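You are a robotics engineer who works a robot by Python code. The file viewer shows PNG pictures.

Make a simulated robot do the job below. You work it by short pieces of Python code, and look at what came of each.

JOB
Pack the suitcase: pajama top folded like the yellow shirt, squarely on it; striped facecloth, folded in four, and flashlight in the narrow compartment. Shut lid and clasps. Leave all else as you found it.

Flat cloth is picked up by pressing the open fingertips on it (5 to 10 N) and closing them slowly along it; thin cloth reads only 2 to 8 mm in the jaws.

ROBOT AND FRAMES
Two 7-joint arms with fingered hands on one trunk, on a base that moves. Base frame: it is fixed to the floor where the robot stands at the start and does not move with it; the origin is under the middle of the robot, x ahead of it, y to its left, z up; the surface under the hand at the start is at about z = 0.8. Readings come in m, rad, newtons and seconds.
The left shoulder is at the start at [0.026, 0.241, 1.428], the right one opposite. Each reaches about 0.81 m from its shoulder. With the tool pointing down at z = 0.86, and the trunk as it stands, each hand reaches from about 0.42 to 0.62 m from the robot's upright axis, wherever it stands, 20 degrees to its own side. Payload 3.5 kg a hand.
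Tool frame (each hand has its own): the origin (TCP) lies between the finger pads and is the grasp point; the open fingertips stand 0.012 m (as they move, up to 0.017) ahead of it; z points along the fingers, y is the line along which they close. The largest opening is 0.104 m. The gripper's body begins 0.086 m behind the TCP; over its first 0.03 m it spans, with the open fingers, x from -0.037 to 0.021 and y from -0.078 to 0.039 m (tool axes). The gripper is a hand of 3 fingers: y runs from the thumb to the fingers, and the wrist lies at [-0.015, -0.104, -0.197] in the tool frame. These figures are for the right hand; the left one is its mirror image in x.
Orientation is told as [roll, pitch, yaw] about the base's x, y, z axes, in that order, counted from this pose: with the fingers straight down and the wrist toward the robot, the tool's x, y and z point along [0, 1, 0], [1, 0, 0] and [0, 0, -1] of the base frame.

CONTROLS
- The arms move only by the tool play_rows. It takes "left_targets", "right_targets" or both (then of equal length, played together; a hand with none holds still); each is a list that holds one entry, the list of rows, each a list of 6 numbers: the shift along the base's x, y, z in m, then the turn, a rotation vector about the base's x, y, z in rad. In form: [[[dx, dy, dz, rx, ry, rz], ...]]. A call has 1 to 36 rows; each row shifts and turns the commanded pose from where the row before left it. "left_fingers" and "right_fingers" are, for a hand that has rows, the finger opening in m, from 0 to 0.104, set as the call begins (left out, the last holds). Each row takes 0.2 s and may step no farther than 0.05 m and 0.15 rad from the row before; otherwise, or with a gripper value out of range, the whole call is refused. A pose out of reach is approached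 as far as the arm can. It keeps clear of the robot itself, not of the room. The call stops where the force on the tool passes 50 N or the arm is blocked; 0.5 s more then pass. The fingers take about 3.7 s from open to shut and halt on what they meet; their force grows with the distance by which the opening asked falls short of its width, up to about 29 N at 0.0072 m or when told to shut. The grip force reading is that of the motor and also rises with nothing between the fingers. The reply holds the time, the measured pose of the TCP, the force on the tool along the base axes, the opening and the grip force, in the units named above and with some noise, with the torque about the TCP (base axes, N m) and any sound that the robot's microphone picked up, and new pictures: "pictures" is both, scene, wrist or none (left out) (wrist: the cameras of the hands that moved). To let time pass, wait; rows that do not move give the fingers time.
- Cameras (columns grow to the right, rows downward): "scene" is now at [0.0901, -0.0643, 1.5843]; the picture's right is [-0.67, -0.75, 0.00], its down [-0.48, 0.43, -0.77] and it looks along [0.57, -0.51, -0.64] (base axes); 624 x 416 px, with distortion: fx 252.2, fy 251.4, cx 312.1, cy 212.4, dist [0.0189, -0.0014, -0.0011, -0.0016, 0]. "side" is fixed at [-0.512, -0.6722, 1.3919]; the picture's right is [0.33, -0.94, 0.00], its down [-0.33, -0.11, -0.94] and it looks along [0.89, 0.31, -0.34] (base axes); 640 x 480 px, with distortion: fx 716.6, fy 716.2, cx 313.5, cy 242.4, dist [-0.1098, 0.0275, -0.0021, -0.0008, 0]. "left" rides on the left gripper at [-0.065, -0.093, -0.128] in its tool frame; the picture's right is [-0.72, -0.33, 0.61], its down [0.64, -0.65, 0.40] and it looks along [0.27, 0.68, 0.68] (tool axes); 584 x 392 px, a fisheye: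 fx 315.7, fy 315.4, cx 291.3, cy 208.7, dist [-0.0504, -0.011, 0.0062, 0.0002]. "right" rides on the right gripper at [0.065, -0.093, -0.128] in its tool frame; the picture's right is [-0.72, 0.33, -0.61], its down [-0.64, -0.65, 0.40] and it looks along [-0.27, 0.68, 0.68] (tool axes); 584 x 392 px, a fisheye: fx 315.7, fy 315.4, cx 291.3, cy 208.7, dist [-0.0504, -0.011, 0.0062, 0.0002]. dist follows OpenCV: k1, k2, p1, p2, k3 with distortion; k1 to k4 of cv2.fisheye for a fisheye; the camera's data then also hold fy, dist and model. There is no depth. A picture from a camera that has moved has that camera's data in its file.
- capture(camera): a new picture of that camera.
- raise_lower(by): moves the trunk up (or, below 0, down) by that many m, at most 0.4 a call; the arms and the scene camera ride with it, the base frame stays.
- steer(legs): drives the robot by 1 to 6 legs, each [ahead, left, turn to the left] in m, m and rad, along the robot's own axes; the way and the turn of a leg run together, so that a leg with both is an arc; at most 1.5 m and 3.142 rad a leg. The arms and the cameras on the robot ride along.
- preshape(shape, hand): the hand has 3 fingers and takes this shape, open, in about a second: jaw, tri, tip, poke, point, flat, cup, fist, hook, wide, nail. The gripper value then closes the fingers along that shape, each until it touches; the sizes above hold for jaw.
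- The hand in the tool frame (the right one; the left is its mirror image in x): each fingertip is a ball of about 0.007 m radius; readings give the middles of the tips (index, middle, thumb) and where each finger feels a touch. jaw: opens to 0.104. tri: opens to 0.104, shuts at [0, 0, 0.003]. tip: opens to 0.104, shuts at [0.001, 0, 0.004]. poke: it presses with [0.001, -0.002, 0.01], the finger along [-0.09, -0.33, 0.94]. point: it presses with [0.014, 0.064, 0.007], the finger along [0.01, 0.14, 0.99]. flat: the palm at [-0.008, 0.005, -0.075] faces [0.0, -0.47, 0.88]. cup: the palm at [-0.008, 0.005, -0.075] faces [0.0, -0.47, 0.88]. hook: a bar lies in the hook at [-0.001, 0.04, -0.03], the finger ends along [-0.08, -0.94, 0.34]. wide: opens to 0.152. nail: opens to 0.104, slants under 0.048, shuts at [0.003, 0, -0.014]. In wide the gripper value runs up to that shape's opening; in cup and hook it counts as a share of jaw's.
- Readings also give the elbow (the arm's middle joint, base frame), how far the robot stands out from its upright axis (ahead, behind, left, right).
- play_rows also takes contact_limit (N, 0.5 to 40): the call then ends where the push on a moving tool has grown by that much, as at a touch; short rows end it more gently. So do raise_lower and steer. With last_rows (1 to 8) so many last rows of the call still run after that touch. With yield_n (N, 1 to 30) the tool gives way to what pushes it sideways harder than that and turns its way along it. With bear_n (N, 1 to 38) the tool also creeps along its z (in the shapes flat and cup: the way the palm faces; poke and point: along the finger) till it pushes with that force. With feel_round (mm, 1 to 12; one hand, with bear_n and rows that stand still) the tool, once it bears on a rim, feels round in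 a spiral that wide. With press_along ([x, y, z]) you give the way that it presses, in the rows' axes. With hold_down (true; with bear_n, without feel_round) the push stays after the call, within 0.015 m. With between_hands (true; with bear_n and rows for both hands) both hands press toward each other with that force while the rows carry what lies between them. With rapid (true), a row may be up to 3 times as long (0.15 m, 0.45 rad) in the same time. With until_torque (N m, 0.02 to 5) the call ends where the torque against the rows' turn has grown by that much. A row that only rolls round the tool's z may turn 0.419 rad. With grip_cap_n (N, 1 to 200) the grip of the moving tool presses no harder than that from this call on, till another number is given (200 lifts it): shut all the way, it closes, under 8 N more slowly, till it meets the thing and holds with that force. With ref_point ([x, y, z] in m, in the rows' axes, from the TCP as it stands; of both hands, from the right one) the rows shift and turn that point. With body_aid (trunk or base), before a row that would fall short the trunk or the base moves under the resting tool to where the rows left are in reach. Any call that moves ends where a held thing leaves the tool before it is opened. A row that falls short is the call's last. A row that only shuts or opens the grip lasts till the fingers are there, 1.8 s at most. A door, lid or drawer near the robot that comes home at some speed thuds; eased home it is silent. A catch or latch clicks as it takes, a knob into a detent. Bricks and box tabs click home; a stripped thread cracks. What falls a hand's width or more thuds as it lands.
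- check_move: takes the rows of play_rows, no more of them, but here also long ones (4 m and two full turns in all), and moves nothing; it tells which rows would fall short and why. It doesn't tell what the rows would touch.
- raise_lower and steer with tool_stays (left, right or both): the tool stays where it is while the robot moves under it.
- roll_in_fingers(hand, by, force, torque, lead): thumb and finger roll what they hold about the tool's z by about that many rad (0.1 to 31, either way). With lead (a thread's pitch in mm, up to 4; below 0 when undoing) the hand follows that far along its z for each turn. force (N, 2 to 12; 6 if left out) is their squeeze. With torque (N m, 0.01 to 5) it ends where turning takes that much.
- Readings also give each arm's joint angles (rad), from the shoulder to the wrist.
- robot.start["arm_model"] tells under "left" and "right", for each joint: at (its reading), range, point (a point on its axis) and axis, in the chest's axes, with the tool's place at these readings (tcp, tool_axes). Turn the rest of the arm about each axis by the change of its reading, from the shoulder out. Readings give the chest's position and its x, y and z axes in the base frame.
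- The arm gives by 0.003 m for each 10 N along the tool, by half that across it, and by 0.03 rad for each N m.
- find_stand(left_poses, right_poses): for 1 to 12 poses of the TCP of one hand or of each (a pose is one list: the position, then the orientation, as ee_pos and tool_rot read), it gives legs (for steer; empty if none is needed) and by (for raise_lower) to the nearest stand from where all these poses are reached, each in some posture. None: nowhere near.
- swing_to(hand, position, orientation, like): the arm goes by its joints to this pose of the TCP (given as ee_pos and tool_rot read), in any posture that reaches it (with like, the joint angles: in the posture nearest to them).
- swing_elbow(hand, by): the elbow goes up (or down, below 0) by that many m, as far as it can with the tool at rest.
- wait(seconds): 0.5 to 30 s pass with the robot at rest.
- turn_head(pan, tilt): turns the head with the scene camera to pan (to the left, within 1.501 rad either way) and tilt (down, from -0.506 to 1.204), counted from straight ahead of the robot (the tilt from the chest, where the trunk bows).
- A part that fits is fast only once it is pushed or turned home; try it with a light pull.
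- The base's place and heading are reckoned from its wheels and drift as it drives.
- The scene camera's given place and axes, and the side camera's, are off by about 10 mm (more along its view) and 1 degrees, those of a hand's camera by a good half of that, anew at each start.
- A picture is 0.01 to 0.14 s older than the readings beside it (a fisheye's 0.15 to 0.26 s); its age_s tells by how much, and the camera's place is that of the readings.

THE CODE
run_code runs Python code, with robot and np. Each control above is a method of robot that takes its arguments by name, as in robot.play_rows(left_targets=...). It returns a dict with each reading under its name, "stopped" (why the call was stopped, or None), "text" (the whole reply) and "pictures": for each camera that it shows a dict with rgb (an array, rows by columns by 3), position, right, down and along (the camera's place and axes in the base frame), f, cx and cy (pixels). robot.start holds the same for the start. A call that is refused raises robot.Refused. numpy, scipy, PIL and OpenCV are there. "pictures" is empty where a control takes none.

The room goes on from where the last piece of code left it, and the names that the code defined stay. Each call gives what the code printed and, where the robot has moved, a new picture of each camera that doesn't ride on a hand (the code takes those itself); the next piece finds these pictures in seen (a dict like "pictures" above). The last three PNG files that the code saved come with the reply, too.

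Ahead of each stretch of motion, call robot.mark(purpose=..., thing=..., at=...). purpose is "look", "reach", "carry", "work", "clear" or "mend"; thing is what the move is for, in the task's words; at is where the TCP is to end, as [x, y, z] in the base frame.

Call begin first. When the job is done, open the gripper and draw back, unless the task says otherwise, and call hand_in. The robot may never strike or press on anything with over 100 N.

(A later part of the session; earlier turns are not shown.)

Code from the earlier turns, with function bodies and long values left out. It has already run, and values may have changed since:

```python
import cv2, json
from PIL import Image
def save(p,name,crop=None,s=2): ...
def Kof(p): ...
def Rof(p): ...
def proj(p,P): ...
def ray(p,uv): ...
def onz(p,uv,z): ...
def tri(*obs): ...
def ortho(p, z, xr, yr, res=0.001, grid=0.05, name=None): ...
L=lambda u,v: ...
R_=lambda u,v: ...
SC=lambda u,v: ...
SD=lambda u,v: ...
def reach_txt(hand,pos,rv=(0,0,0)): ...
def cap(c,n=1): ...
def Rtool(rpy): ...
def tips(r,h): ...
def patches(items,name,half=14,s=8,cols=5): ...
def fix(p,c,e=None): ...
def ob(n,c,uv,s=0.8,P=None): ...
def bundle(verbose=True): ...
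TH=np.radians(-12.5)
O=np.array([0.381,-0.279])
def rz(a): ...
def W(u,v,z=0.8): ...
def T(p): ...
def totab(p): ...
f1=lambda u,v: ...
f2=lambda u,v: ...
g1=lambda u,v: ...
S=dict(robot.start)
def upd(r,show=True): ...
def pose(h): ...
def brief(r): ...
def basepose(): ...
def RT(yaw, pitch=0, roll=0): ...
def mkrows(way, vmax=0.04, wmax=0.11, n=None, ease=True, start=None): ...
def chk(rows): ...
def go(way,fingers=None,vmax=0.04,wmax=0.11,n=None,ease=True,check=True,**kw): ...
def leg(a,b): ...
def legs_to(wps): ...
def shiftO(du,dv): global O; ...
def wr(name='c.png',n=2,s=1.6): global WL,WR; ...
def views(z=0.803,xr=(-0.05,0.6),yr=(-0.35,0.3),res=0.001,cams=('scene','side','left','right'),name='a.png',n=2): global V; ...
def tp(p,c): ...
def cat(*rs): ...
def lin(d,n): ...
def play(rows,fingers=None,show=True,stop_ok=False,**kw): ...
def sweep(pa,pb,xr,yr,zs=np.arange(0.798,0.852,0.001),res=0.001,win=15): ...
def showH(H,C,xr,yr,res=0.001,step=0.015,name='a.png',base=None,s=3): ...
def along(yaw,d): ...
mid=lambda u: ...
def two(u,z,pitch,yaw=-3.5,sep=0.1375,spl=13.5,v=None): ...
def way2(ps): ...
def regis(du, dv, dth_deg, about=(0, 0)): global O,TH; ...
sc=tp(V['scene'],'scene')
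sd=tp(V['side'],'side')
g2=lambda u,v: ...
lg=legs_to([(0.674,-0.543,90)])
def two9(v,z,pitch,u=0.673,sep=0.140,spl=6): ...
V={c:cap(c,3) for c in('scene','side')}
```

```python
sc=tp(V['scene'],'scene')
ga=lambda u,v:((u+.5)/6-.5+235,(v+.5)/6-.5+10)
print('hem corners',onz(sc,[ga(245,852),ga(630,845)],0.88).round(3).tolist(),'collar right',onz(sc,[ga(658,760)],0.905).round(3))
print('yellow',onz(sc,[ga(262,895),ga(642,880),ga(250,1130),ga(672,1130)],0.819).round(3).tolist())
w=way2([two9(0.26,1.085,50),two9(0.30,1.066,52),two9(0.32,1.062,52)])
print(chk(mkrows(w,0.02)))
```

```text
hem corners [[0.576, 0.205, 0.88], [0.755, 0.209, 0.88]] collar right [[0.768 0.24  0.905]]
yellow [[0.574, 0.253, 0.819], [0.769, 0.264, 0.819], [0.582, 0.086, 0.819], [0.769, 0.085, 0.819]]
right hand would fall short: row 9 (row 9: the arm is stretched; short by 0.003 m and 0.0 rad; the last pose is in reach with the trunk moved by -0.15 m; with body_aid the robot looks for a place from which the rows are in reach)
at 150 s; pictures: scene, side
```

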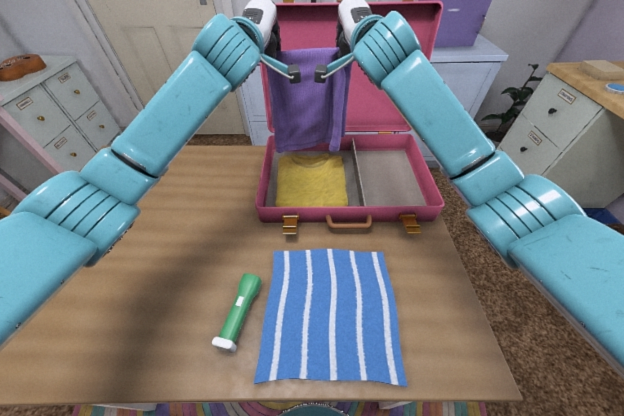

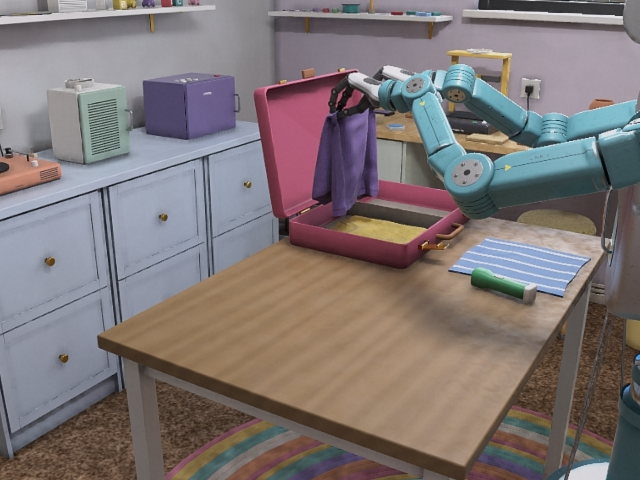

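```python
w=way2([two9(0.265,1.088,51),two9(0.302,1.076,53),two9(0.315,1.072,54)])
r=go(w,vmax=0.02)
save(cap('side',2),'a.png',(270,90,450,280),5)
w=way2([two9(0.313,1.052,54),two9(0.285,1.042,52),two9(0.225,1.022,48)])
r=go(w,vmax=0.014)
V={c:cap(c,3) for c in('scene','side')}
save(V['scene'],'c.png',(235,60,395,240),6)
save(V['side'],'b.png',(270,90,450,280),5)
```

```text
t 151.7 stopped: None
  left T [0.6027 0.3142 1.0721] rpy [  0.1 -53.7  83.8] F [2.9, -0.2, -0.4] w 0.0 g 29.5 elb [ 0.48 -0.17  1.1 ]
  right T [0.7424 0.3145 1.0718] rpy [  0.1 -54.1  96.1] F [-2.0, -1.0, -0.3] w 0.0 g 29.6 elb [ 0.86 -0.17  1.1 ]
   left joints allow a turn about the tool's z of [0.349, -0.175]
   right joints allow a turn about the tool's z of [0.175, -0.349]
t 155.1 stopped: None
  left T [0.603  0.2253 1.0225] rpy [ -0.1 -48.4  84.3] F [3.3, -0.3, -0.1] w 0.0 g 28.7 elb [ 0.38 -0.2   1.03]
  right T [0.7433 0.2251 1.0223] rpy [  0.4 -48.1  95.3] F [-1.8, -0.7, -1.1] w 0.0 g 28.9 elb [ 0.96 -0.2   1.02]
   left joints allow a turn about the tool's z of [1.745, -1.571]
   right joints allow a turn about the tool's z of [1.571, -0.873]
at 155 s; pictures: scene, side, a.png, c.png, b.png
```

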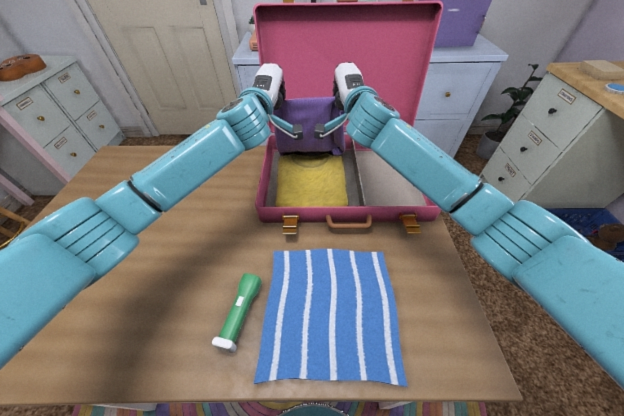

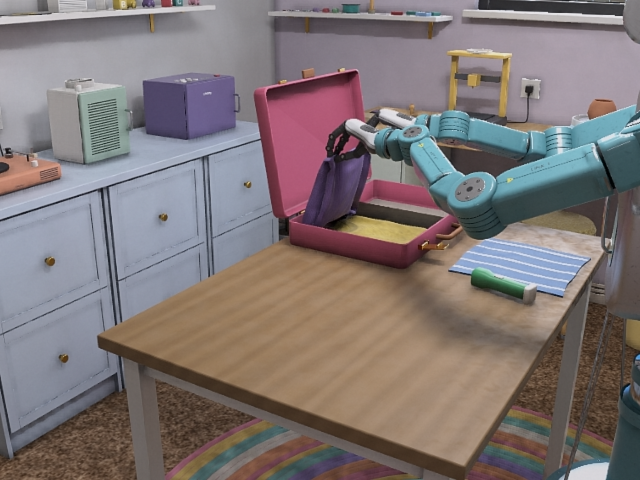

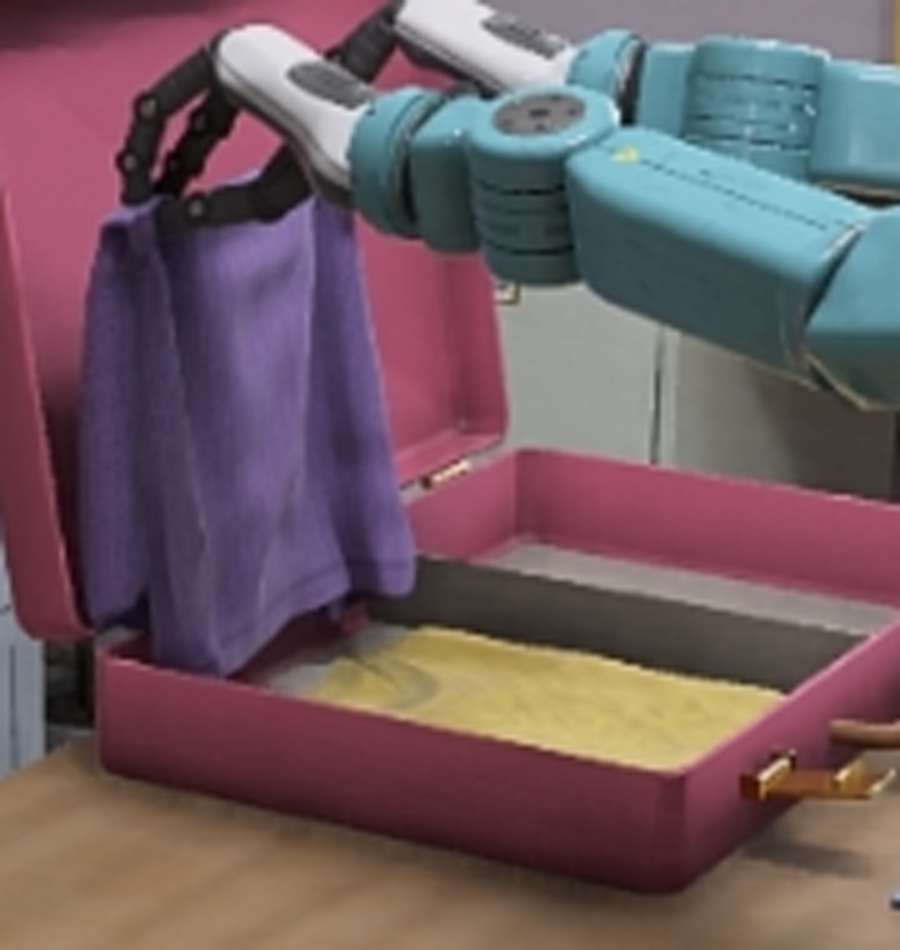

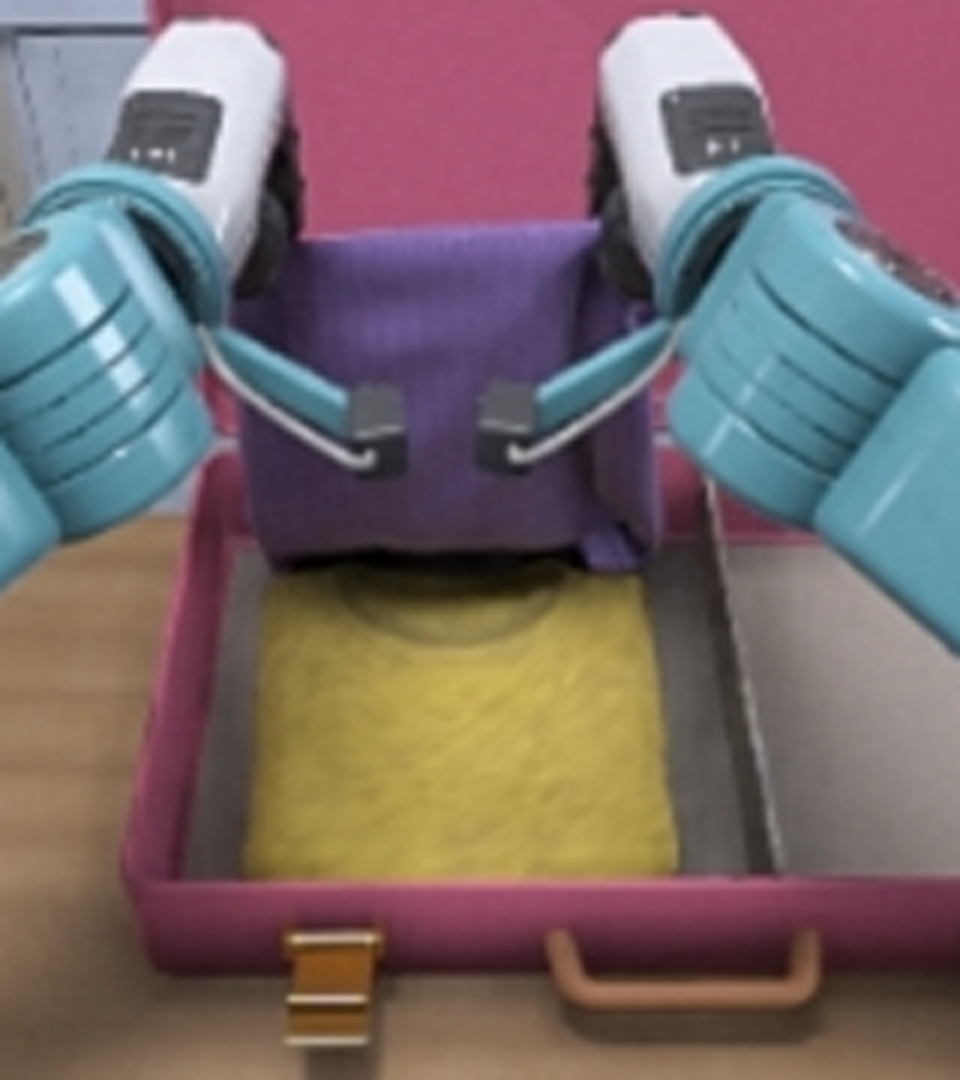

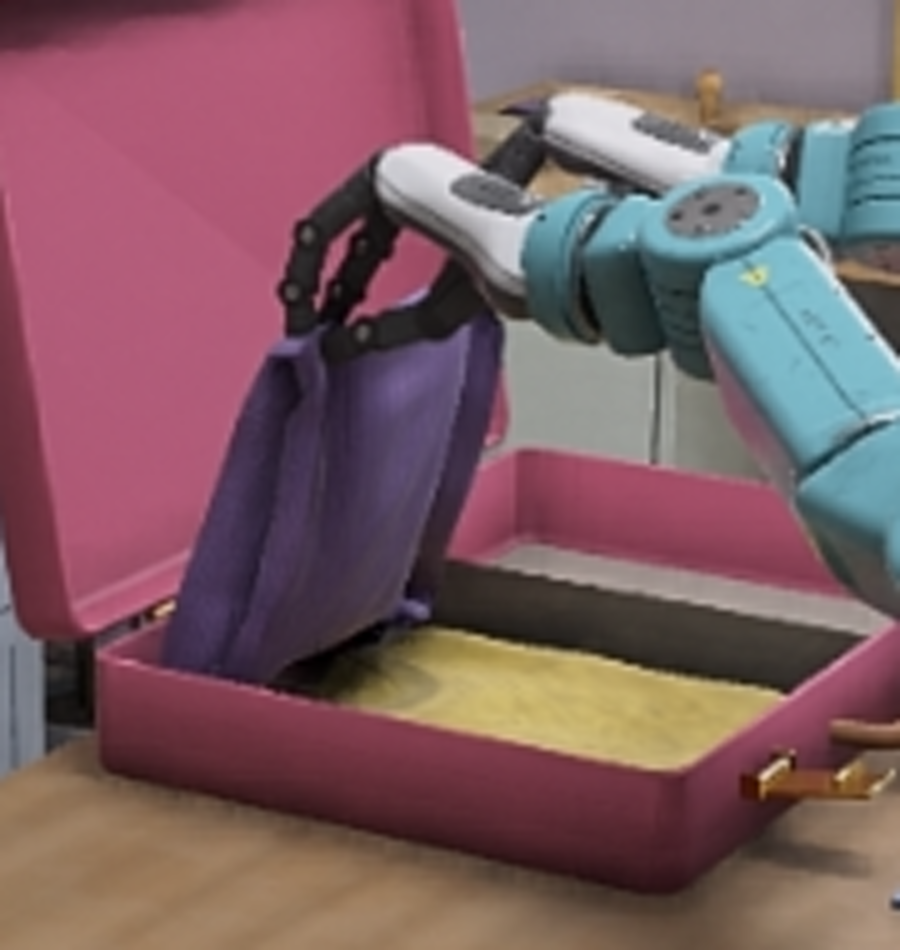

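```python
wr('a.png',n=4)
```

```text
at 155 s; pictures: a.png
```

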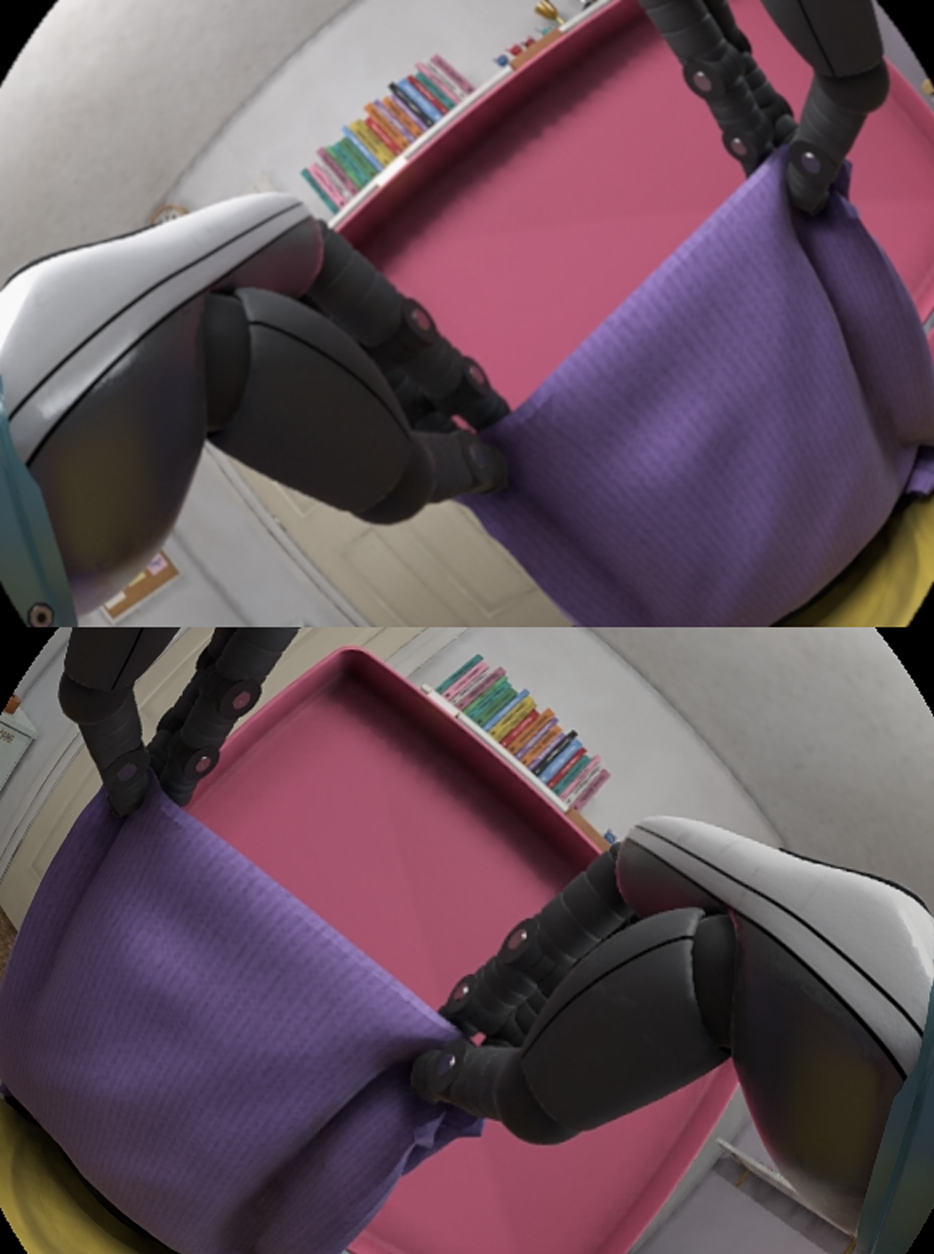

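```python
w=way2([two9(0.183,1.014,46),two9(0.13,0.97,43),two9(0.088,0.918,41),two9(0.066,0.888,40)])
r=go(w,vmax=0.016)
V={c:cap(c,4) for c in('scene','side')}
save(V['scene'],'c.png',(235,110,395,250),7)
save(V['side'],'b.png',(270,160,470,280),6)
ortho(tp(V['scene'],'scene'),0.835,(0.52,0.84),(-0.02,0.36),res=0.0005,name='a.png')
```

```text
t 159.0 stopped: None
  left T [0.6035 0.0657 0.8874] rpy [ -0.1 -39.8  83.9] F [2.2, 0.2, 0.3] w 0.0 g 29.0 elb [ 0.33 -0.28  0.94]
  right T [0.7421 0.0658 0.8882] rpy [ -0.  -40.   96.4] F [-1.4, -0.5, -0.3] w 0.0 g 28.9 elb [ 1.01 -0.29  0.93]
   left joints allow a turn about the tool's z of [1.745, -1.745]
   right joints allow a turn about the tool's z of [1.571, -1.745]
at 160 s; pictures: scene, side, c.png, b.png, a.png
```

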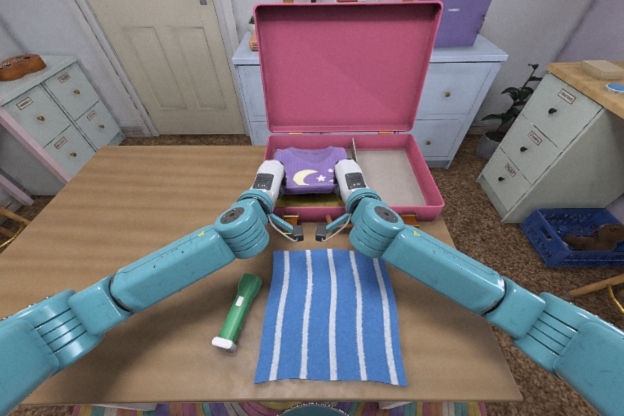

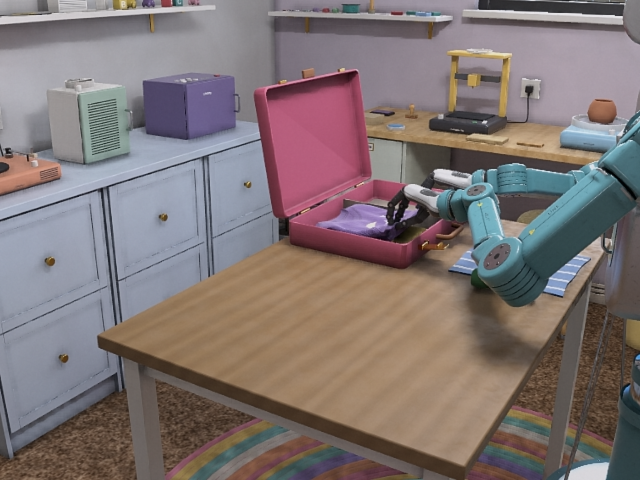

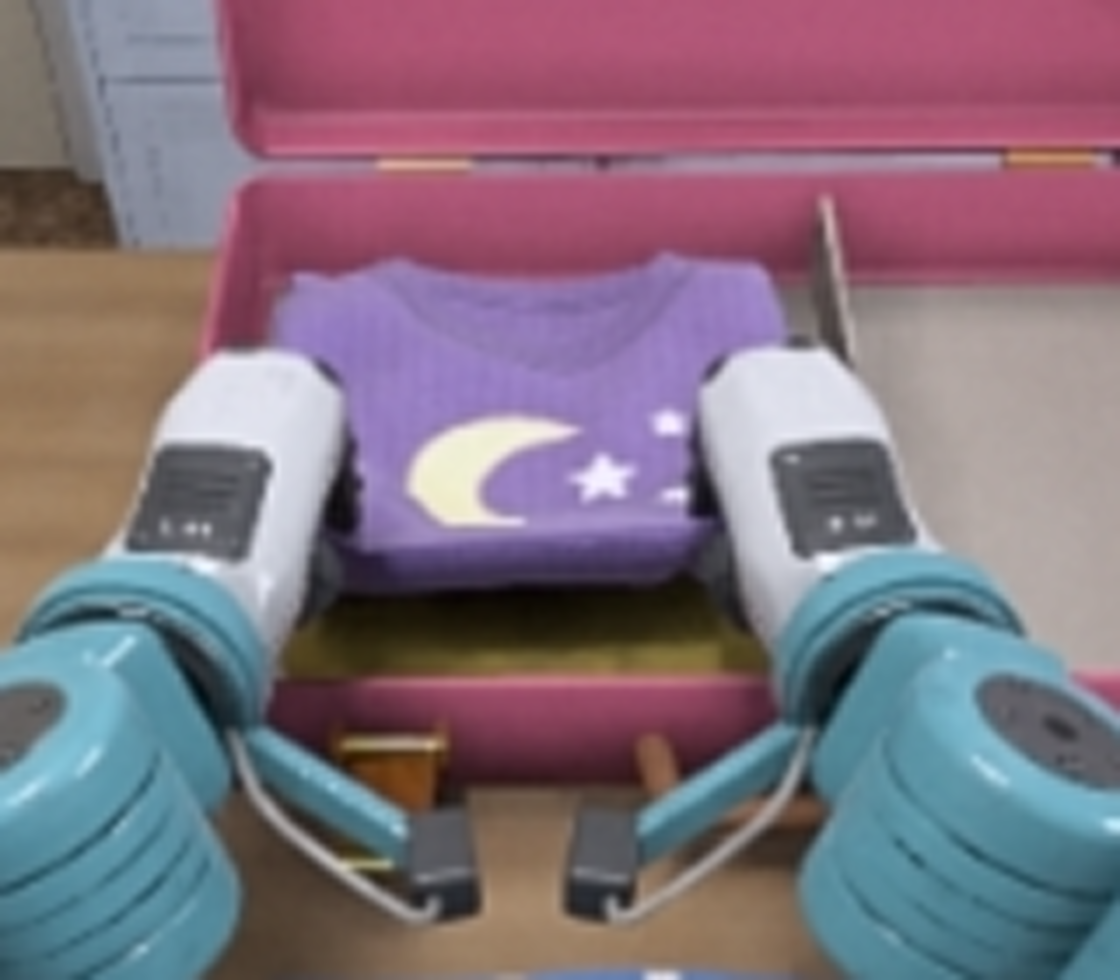

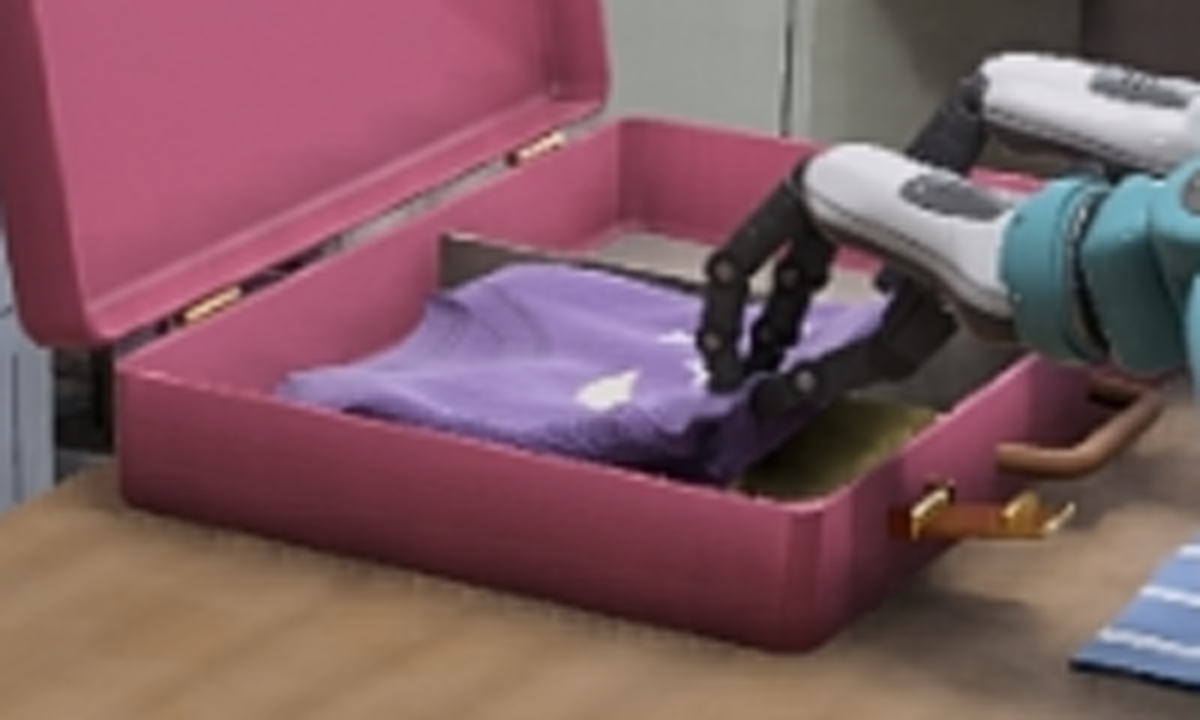

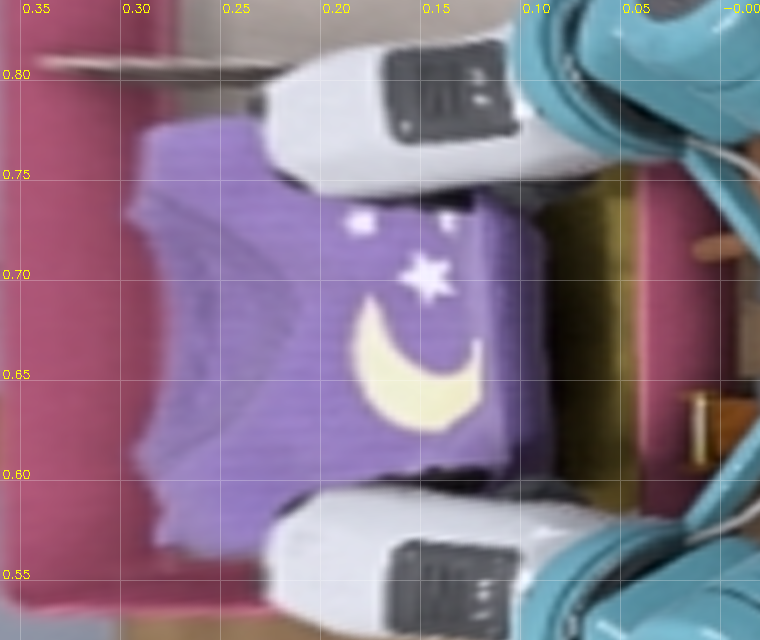

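```python
sc=tp(V['scene'],'scene');sd=tp(V['side'],'side')
g1=lambda u,v:(sc,((u+.5)/7-.5+235,(v+.5)/7-.5+110)); g2=lambda u,v:(sd,((u+.5)/6-.5+270,(v+.5)/6-.5+160))
print('neckR',tri(g1(665,255),g2(432,293)),'neckL',tri(g1(397,255),g2(278,385)))
print('shR',tri(g1(760,268),g2(520,265)))
print('hinge',tri(g1(425,165),g2(213,302)),tri(g1(1050,158),g2(540,148)))
print('div',tri(g1(825,198),g2(443,236)))
wr('a.png',n=3)
```

```text
neckR (array([0.7317, 0.2799, 0.8458]), array([0.0001, 0.0001])) neckL (array([0.6137, 0.2853, 0.8399]), array([0.0021, 0.0021]))
shR (array([0.7711, 0.2595, 0.852 ]), array([0.0008, 0.0008]))
hinge (array([0.6258, 0.3228, 0.8636]), array([0., 0.])) (array([0.904 , 0.3223, 0.8637]), array([0.0017, 0.0017]))
div (array([0.8054, 0.3174, 0.8475]), array([0.0015, 0.0015]))
at 160 s; pictures: a.png
```

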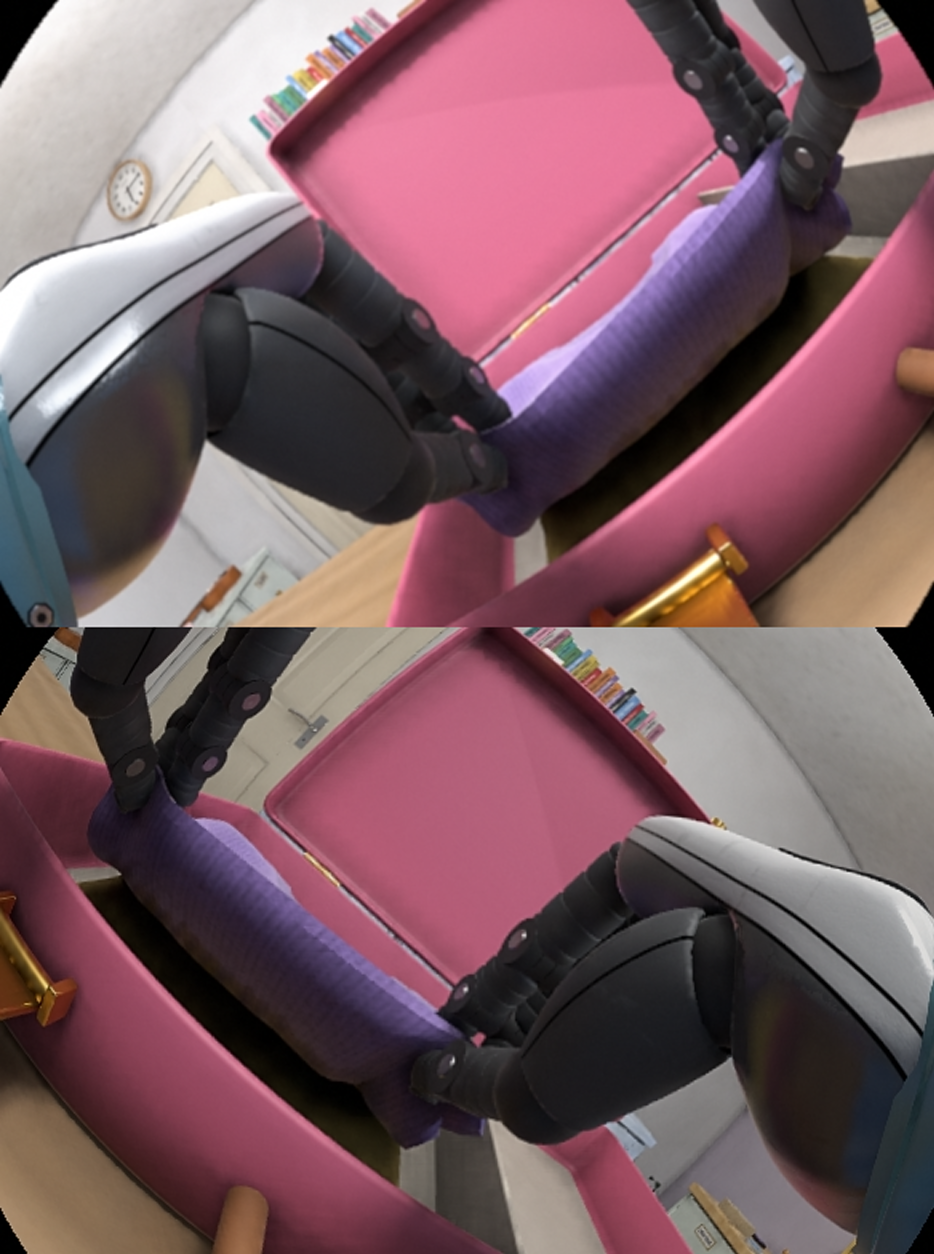

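```python
r=go(way2([two9(0.059,0.880,38)]),n=3,ease=False)
robot.mark(purpose='clear',thing='pajama top',at=W(0.60,-0.02,0.95).tolist())
a={h:lin([0,0,0.008],4) for h in('left','right')}
stt={h:(pose(h)[0]+[0,0,0.008],pose(h)[1]) for h in a}
w=way2([two9(0.04,0.905,32,spl=7),two9(0.02,0.96,8,sep=0.19,spl=8)])
r=play(cat(a,mkrows(w,0.025,0.11,start=stt)),{'left':0.03,'right':0.03})
V={c:cap(c,4) for c in('scene','side','left','right')}
save(V['side'],'b.png',(270,160,470,280),6)
ims=[ortho(tp(V[c],c),0.835,(0.52,0.84),(-0.02,0.36),res=0.0007) for c in('scene','left','right')]
Image.fromarray(np.hstack(ims)).save('a.png')
save(np.vstack([V['left']['rgb'],V['right']['rgb']]),'c.png',s=1.6)
```

```text
t 161.0 stopped: None
  left T [0.6024 0.0594 0.8802] rpy [  0.2 -38.1  83.8] F [3.1, -0.2, 0.0] w 0.0 g 29.0 elb [ 0.33 -0.28  0.94]
  right T [0.7433 0.0596 0.8798] rpy [ -0.2 -38.1  96.1] F [-2.3, -0.4, -0.4] w 0.0 g 29.0 elb [ 1.01 -0.29  0.93]
   left joints allow a turn about the tool's z of [1.571, -1.745]
   right joints allow a turn about the tool's z of [1.571, -1.571]
t 164.0 stopped: None
  left T [0.5777 0.0197 0.9605] rpy [ 0.2 -7.9 82. ] F [0.3, 0.0, -0.6] w 0.0308 g 0.0 elb [ 0.33 -0.22  1.01]
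  right T [0.7683 0.0194 0.9602] rpy [ 0.1 -7.8 98. ] F [-0.1, -0.4, -0.6] w 0.0299 g 0.0 elb [ 1.01 -0.22  1.  ]
   left joints allow a turn about the tool's z of [2.967, -2.269]
   right joints allow a turn about the tool's z of [2.269, -2.967]
at 164 s; pictures: scene, side, b.png, a.png, c.png
```

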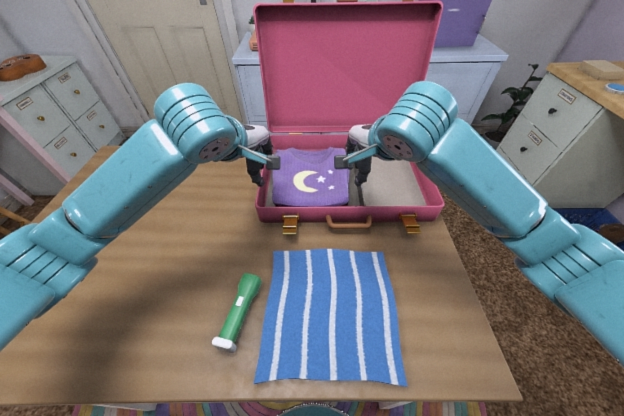

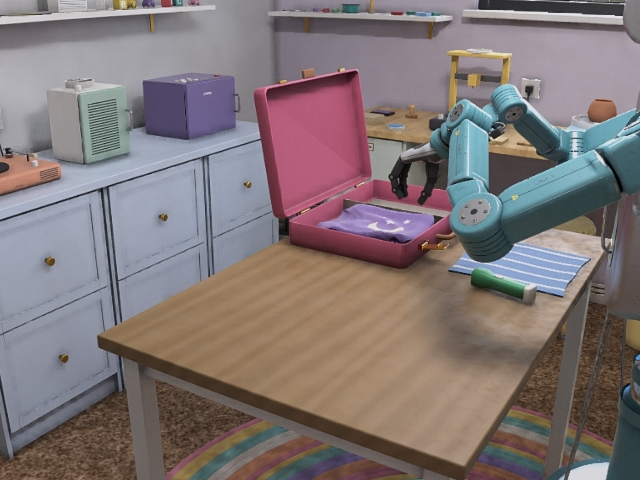

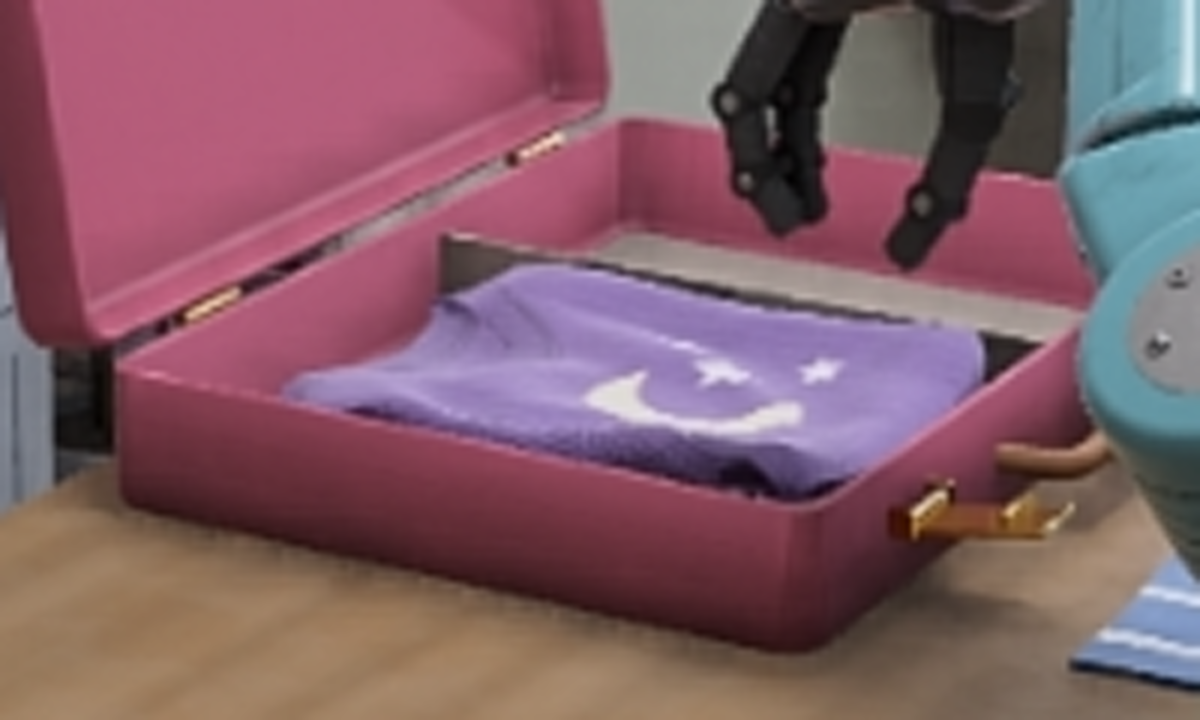

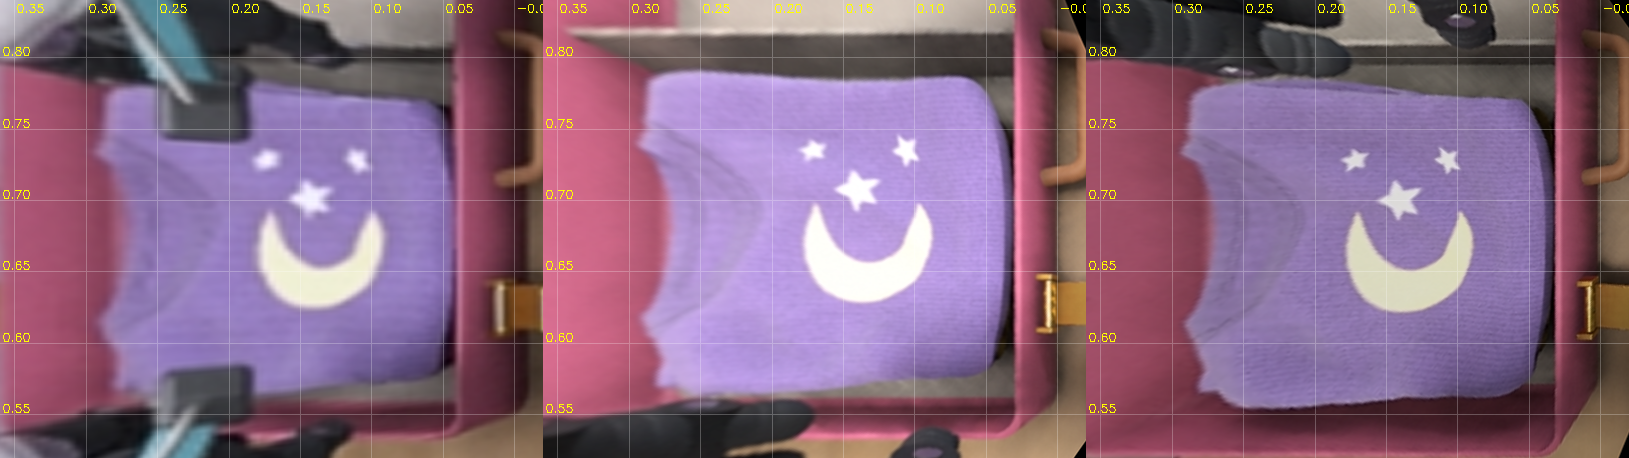

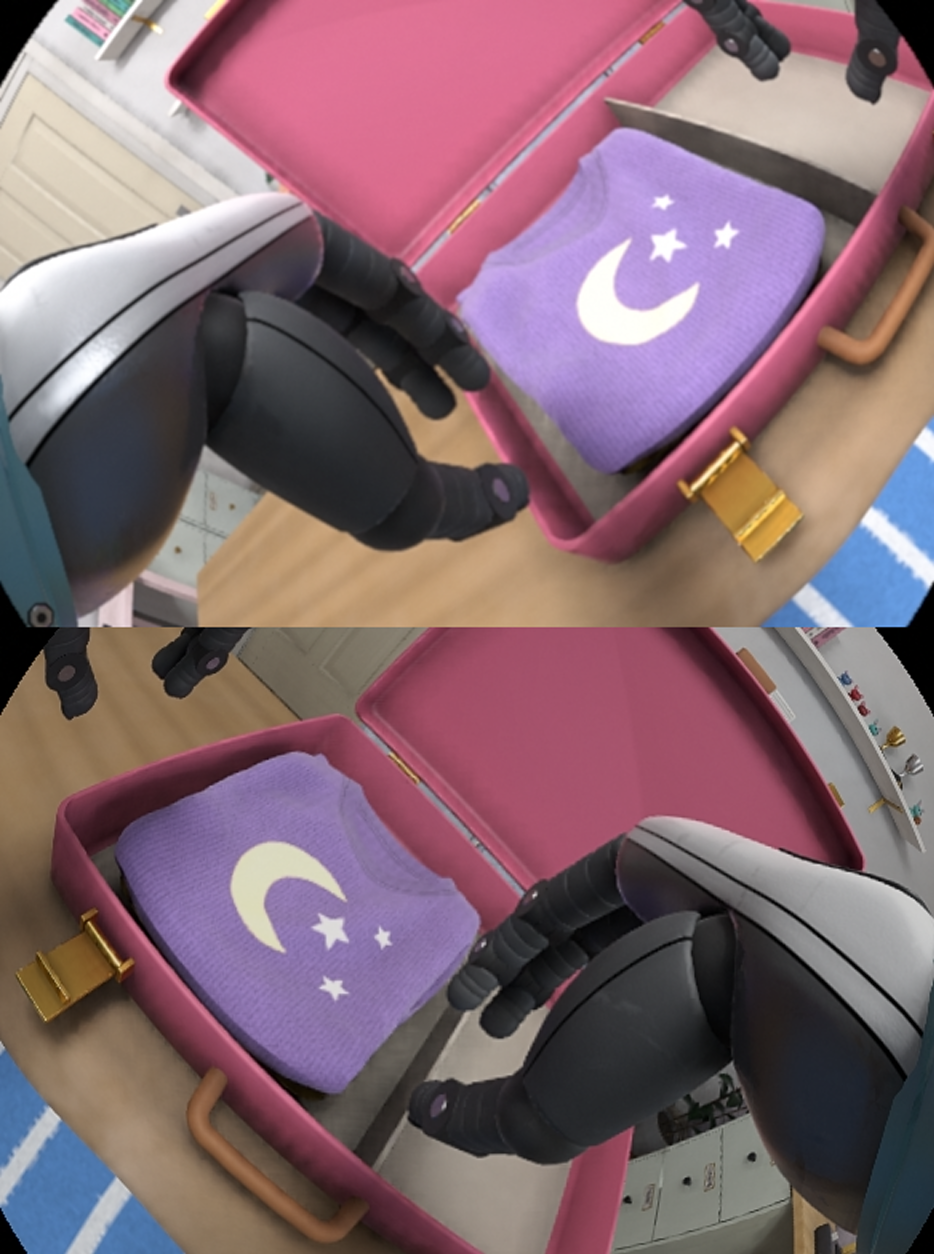

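```python
robot.mark(purpose='reach',thing='striped facecloth',at=W(0.615,-0.095,0.814).tolist())
lg=legs_to([(0.712,-0.785,90)])
r=upd(robot.steer(legs=lg)); print(basepose())
views(z=0.803,xr=(0.47,0.92),yr=(-0.38,0.02),res=0.0007,name='c.png',n=3)
wr('a.png')
```

```text
legs [[-0.241, -0.04, 0.0]] min to leg 0.373, to top 0.202 end [ 0.712 -0.785  1.571]
t 166.1 stopped: None
  left T [ 0.6164 -0.2193  0.9607] rpy [ 0.2 -8.  82.1] F [0.4, -0.7, 0.0] w 0.0308 g 0.1 elb [ 0.37 -0.46  1.01]
  right T [ 0.8075 -0.2189  0.9607] rpy [ 0.1 -7.9 98.1] F [-0.3, -0.1, -0.2] w 0.0299 g 0.0 elb [ 1.05 -0.46  1.  ]
[ 0.71161679 -0.78421469  1.57574678]
at 166 s; pictures: scene, side, c.png, a.png
```

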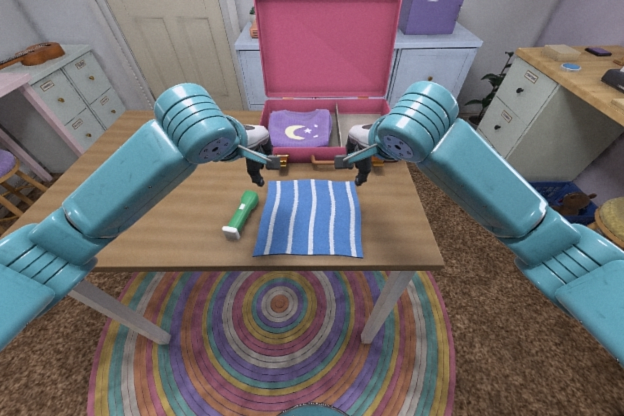

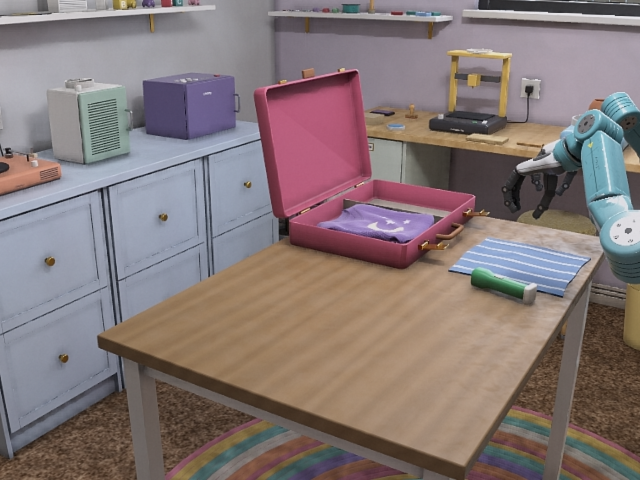

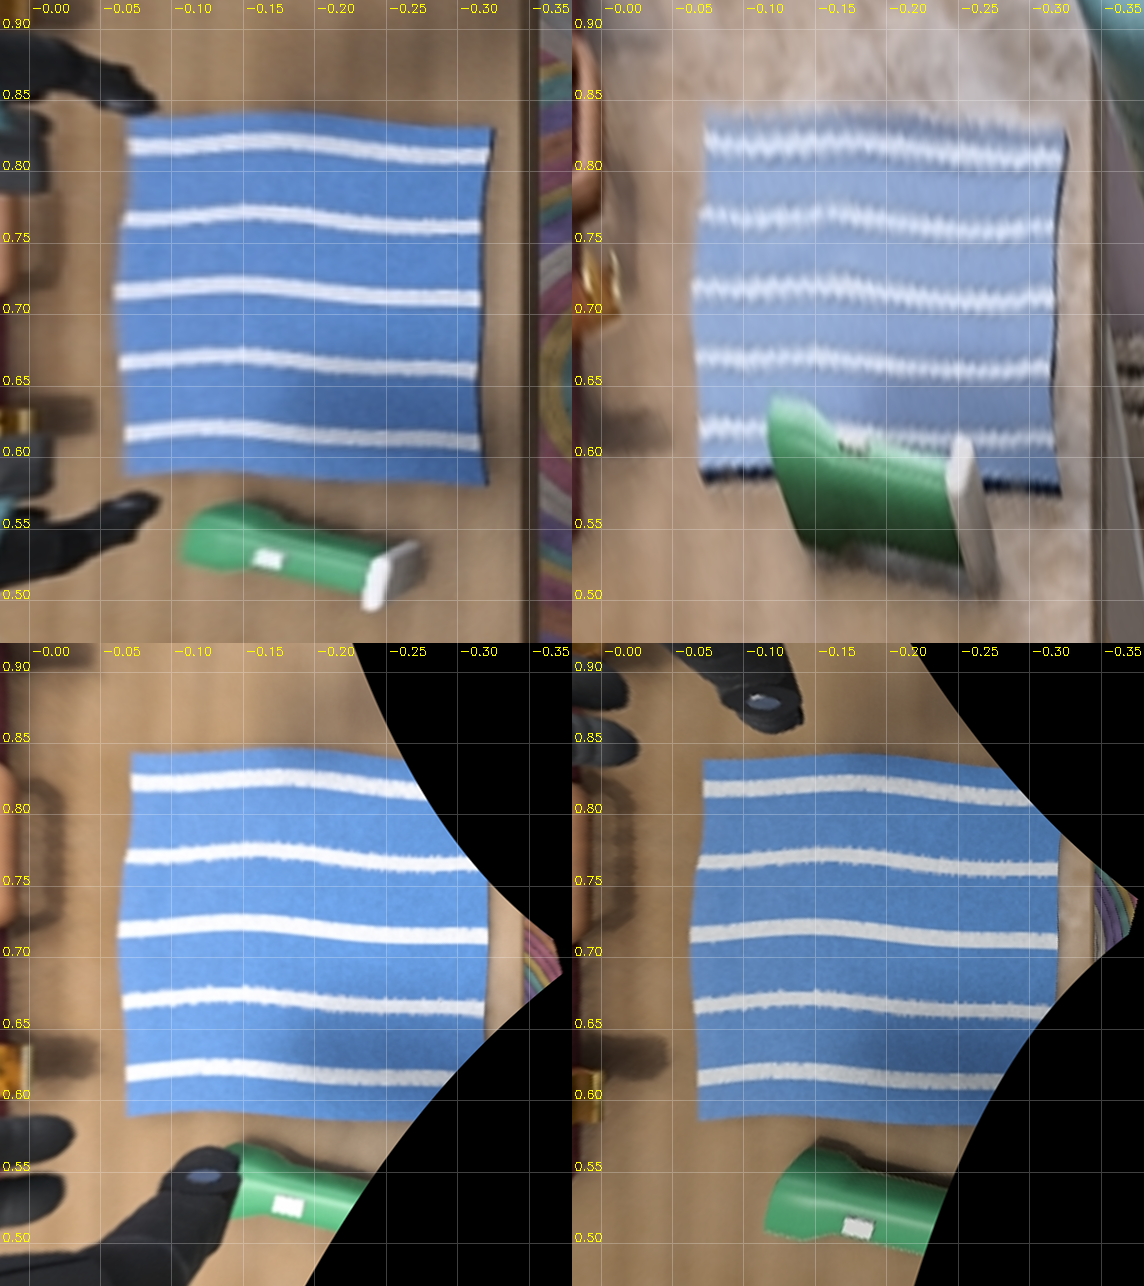

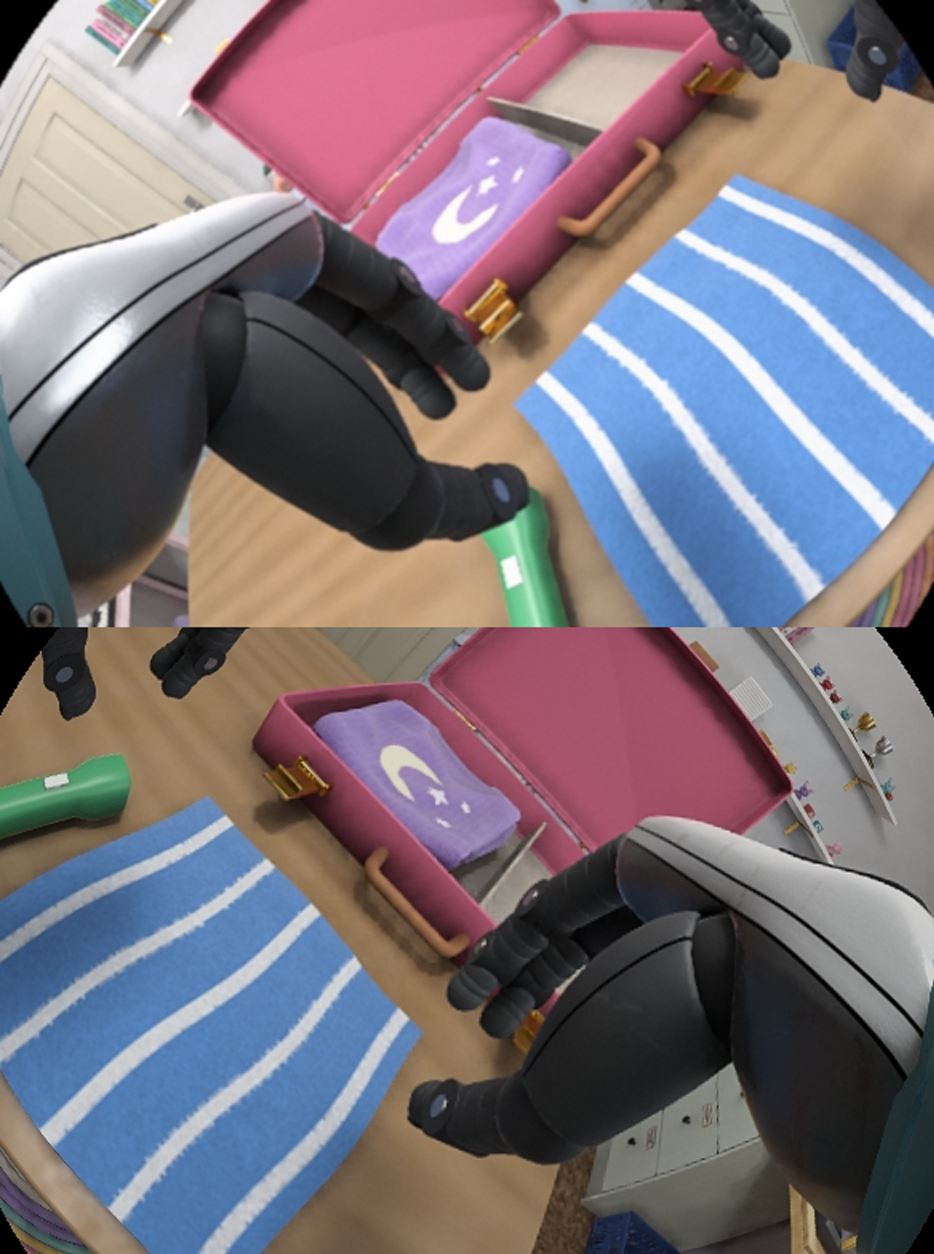

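```python
pl=tp(WL,'left');pr=tp(WR,'right')
Lp=lambda u,v:(pl,((u+.5)/1.6-.5,(v+.5)/1.6-.5));Rp=lambda u,v:(pr,((u+.5)/1.6-.5,(v-627+.5)/1.6-.5))
print('clasp tip',tri(Lp(497,338),Rp(264,777)),tri(Lp(522,317),Rp(283,798)))
def toolpts(h,pts,s=None):
    s=s or S
    return T(np.array(s[h+'_ee_pos'])+np.asarray(pts)@Rtool(s[h+'_tool_rot']).T)
sd=tp(cap('side',4),'side'); k=8; x0,y0=490,130
im=cv2.resize(sd['rgb'][y0:230,x0:600],None,fx=k,fy=k,interpolation=cv2.INTER_CUBIC)
for y in np.arange(-0.08,0.081,0.02):
    for z in np.arange(-0.1,0.021,0.02):
        uv=(proj(sd,toolpts('left',[[0.011,y,z]]))[0]-[x0,y0]+.5)*k
        cv2.circle(im,tuple(uv.astype(int)),2,(255,255,0),-1)
        if abs(z-0.02)<1e-6 or abs(y-0.08)<1e-6: cv2.putText(im,'%d,%d'%(round(y*100),round(z*100)),tuple(uv.astype(int)+3),0,0.4,(255,255,0),1)
Image.fromarray(im).save('a.png'); print(S['left_fingertips'])
```

```text
clasp tip (array([ 0.6187, -0.0575,  0.8489]), array([0.0006, 0.0006])) (array([ 0.6415, -0.0565,  0.8466]), array([0.0004, 0.0004]))
[[-0.007, 0.0215, 0.0038], [0.0107, 0.0221, 0.0043], [0.0004, -0.0224, 0.0027]]
at 166 s; pictures: a.png
```

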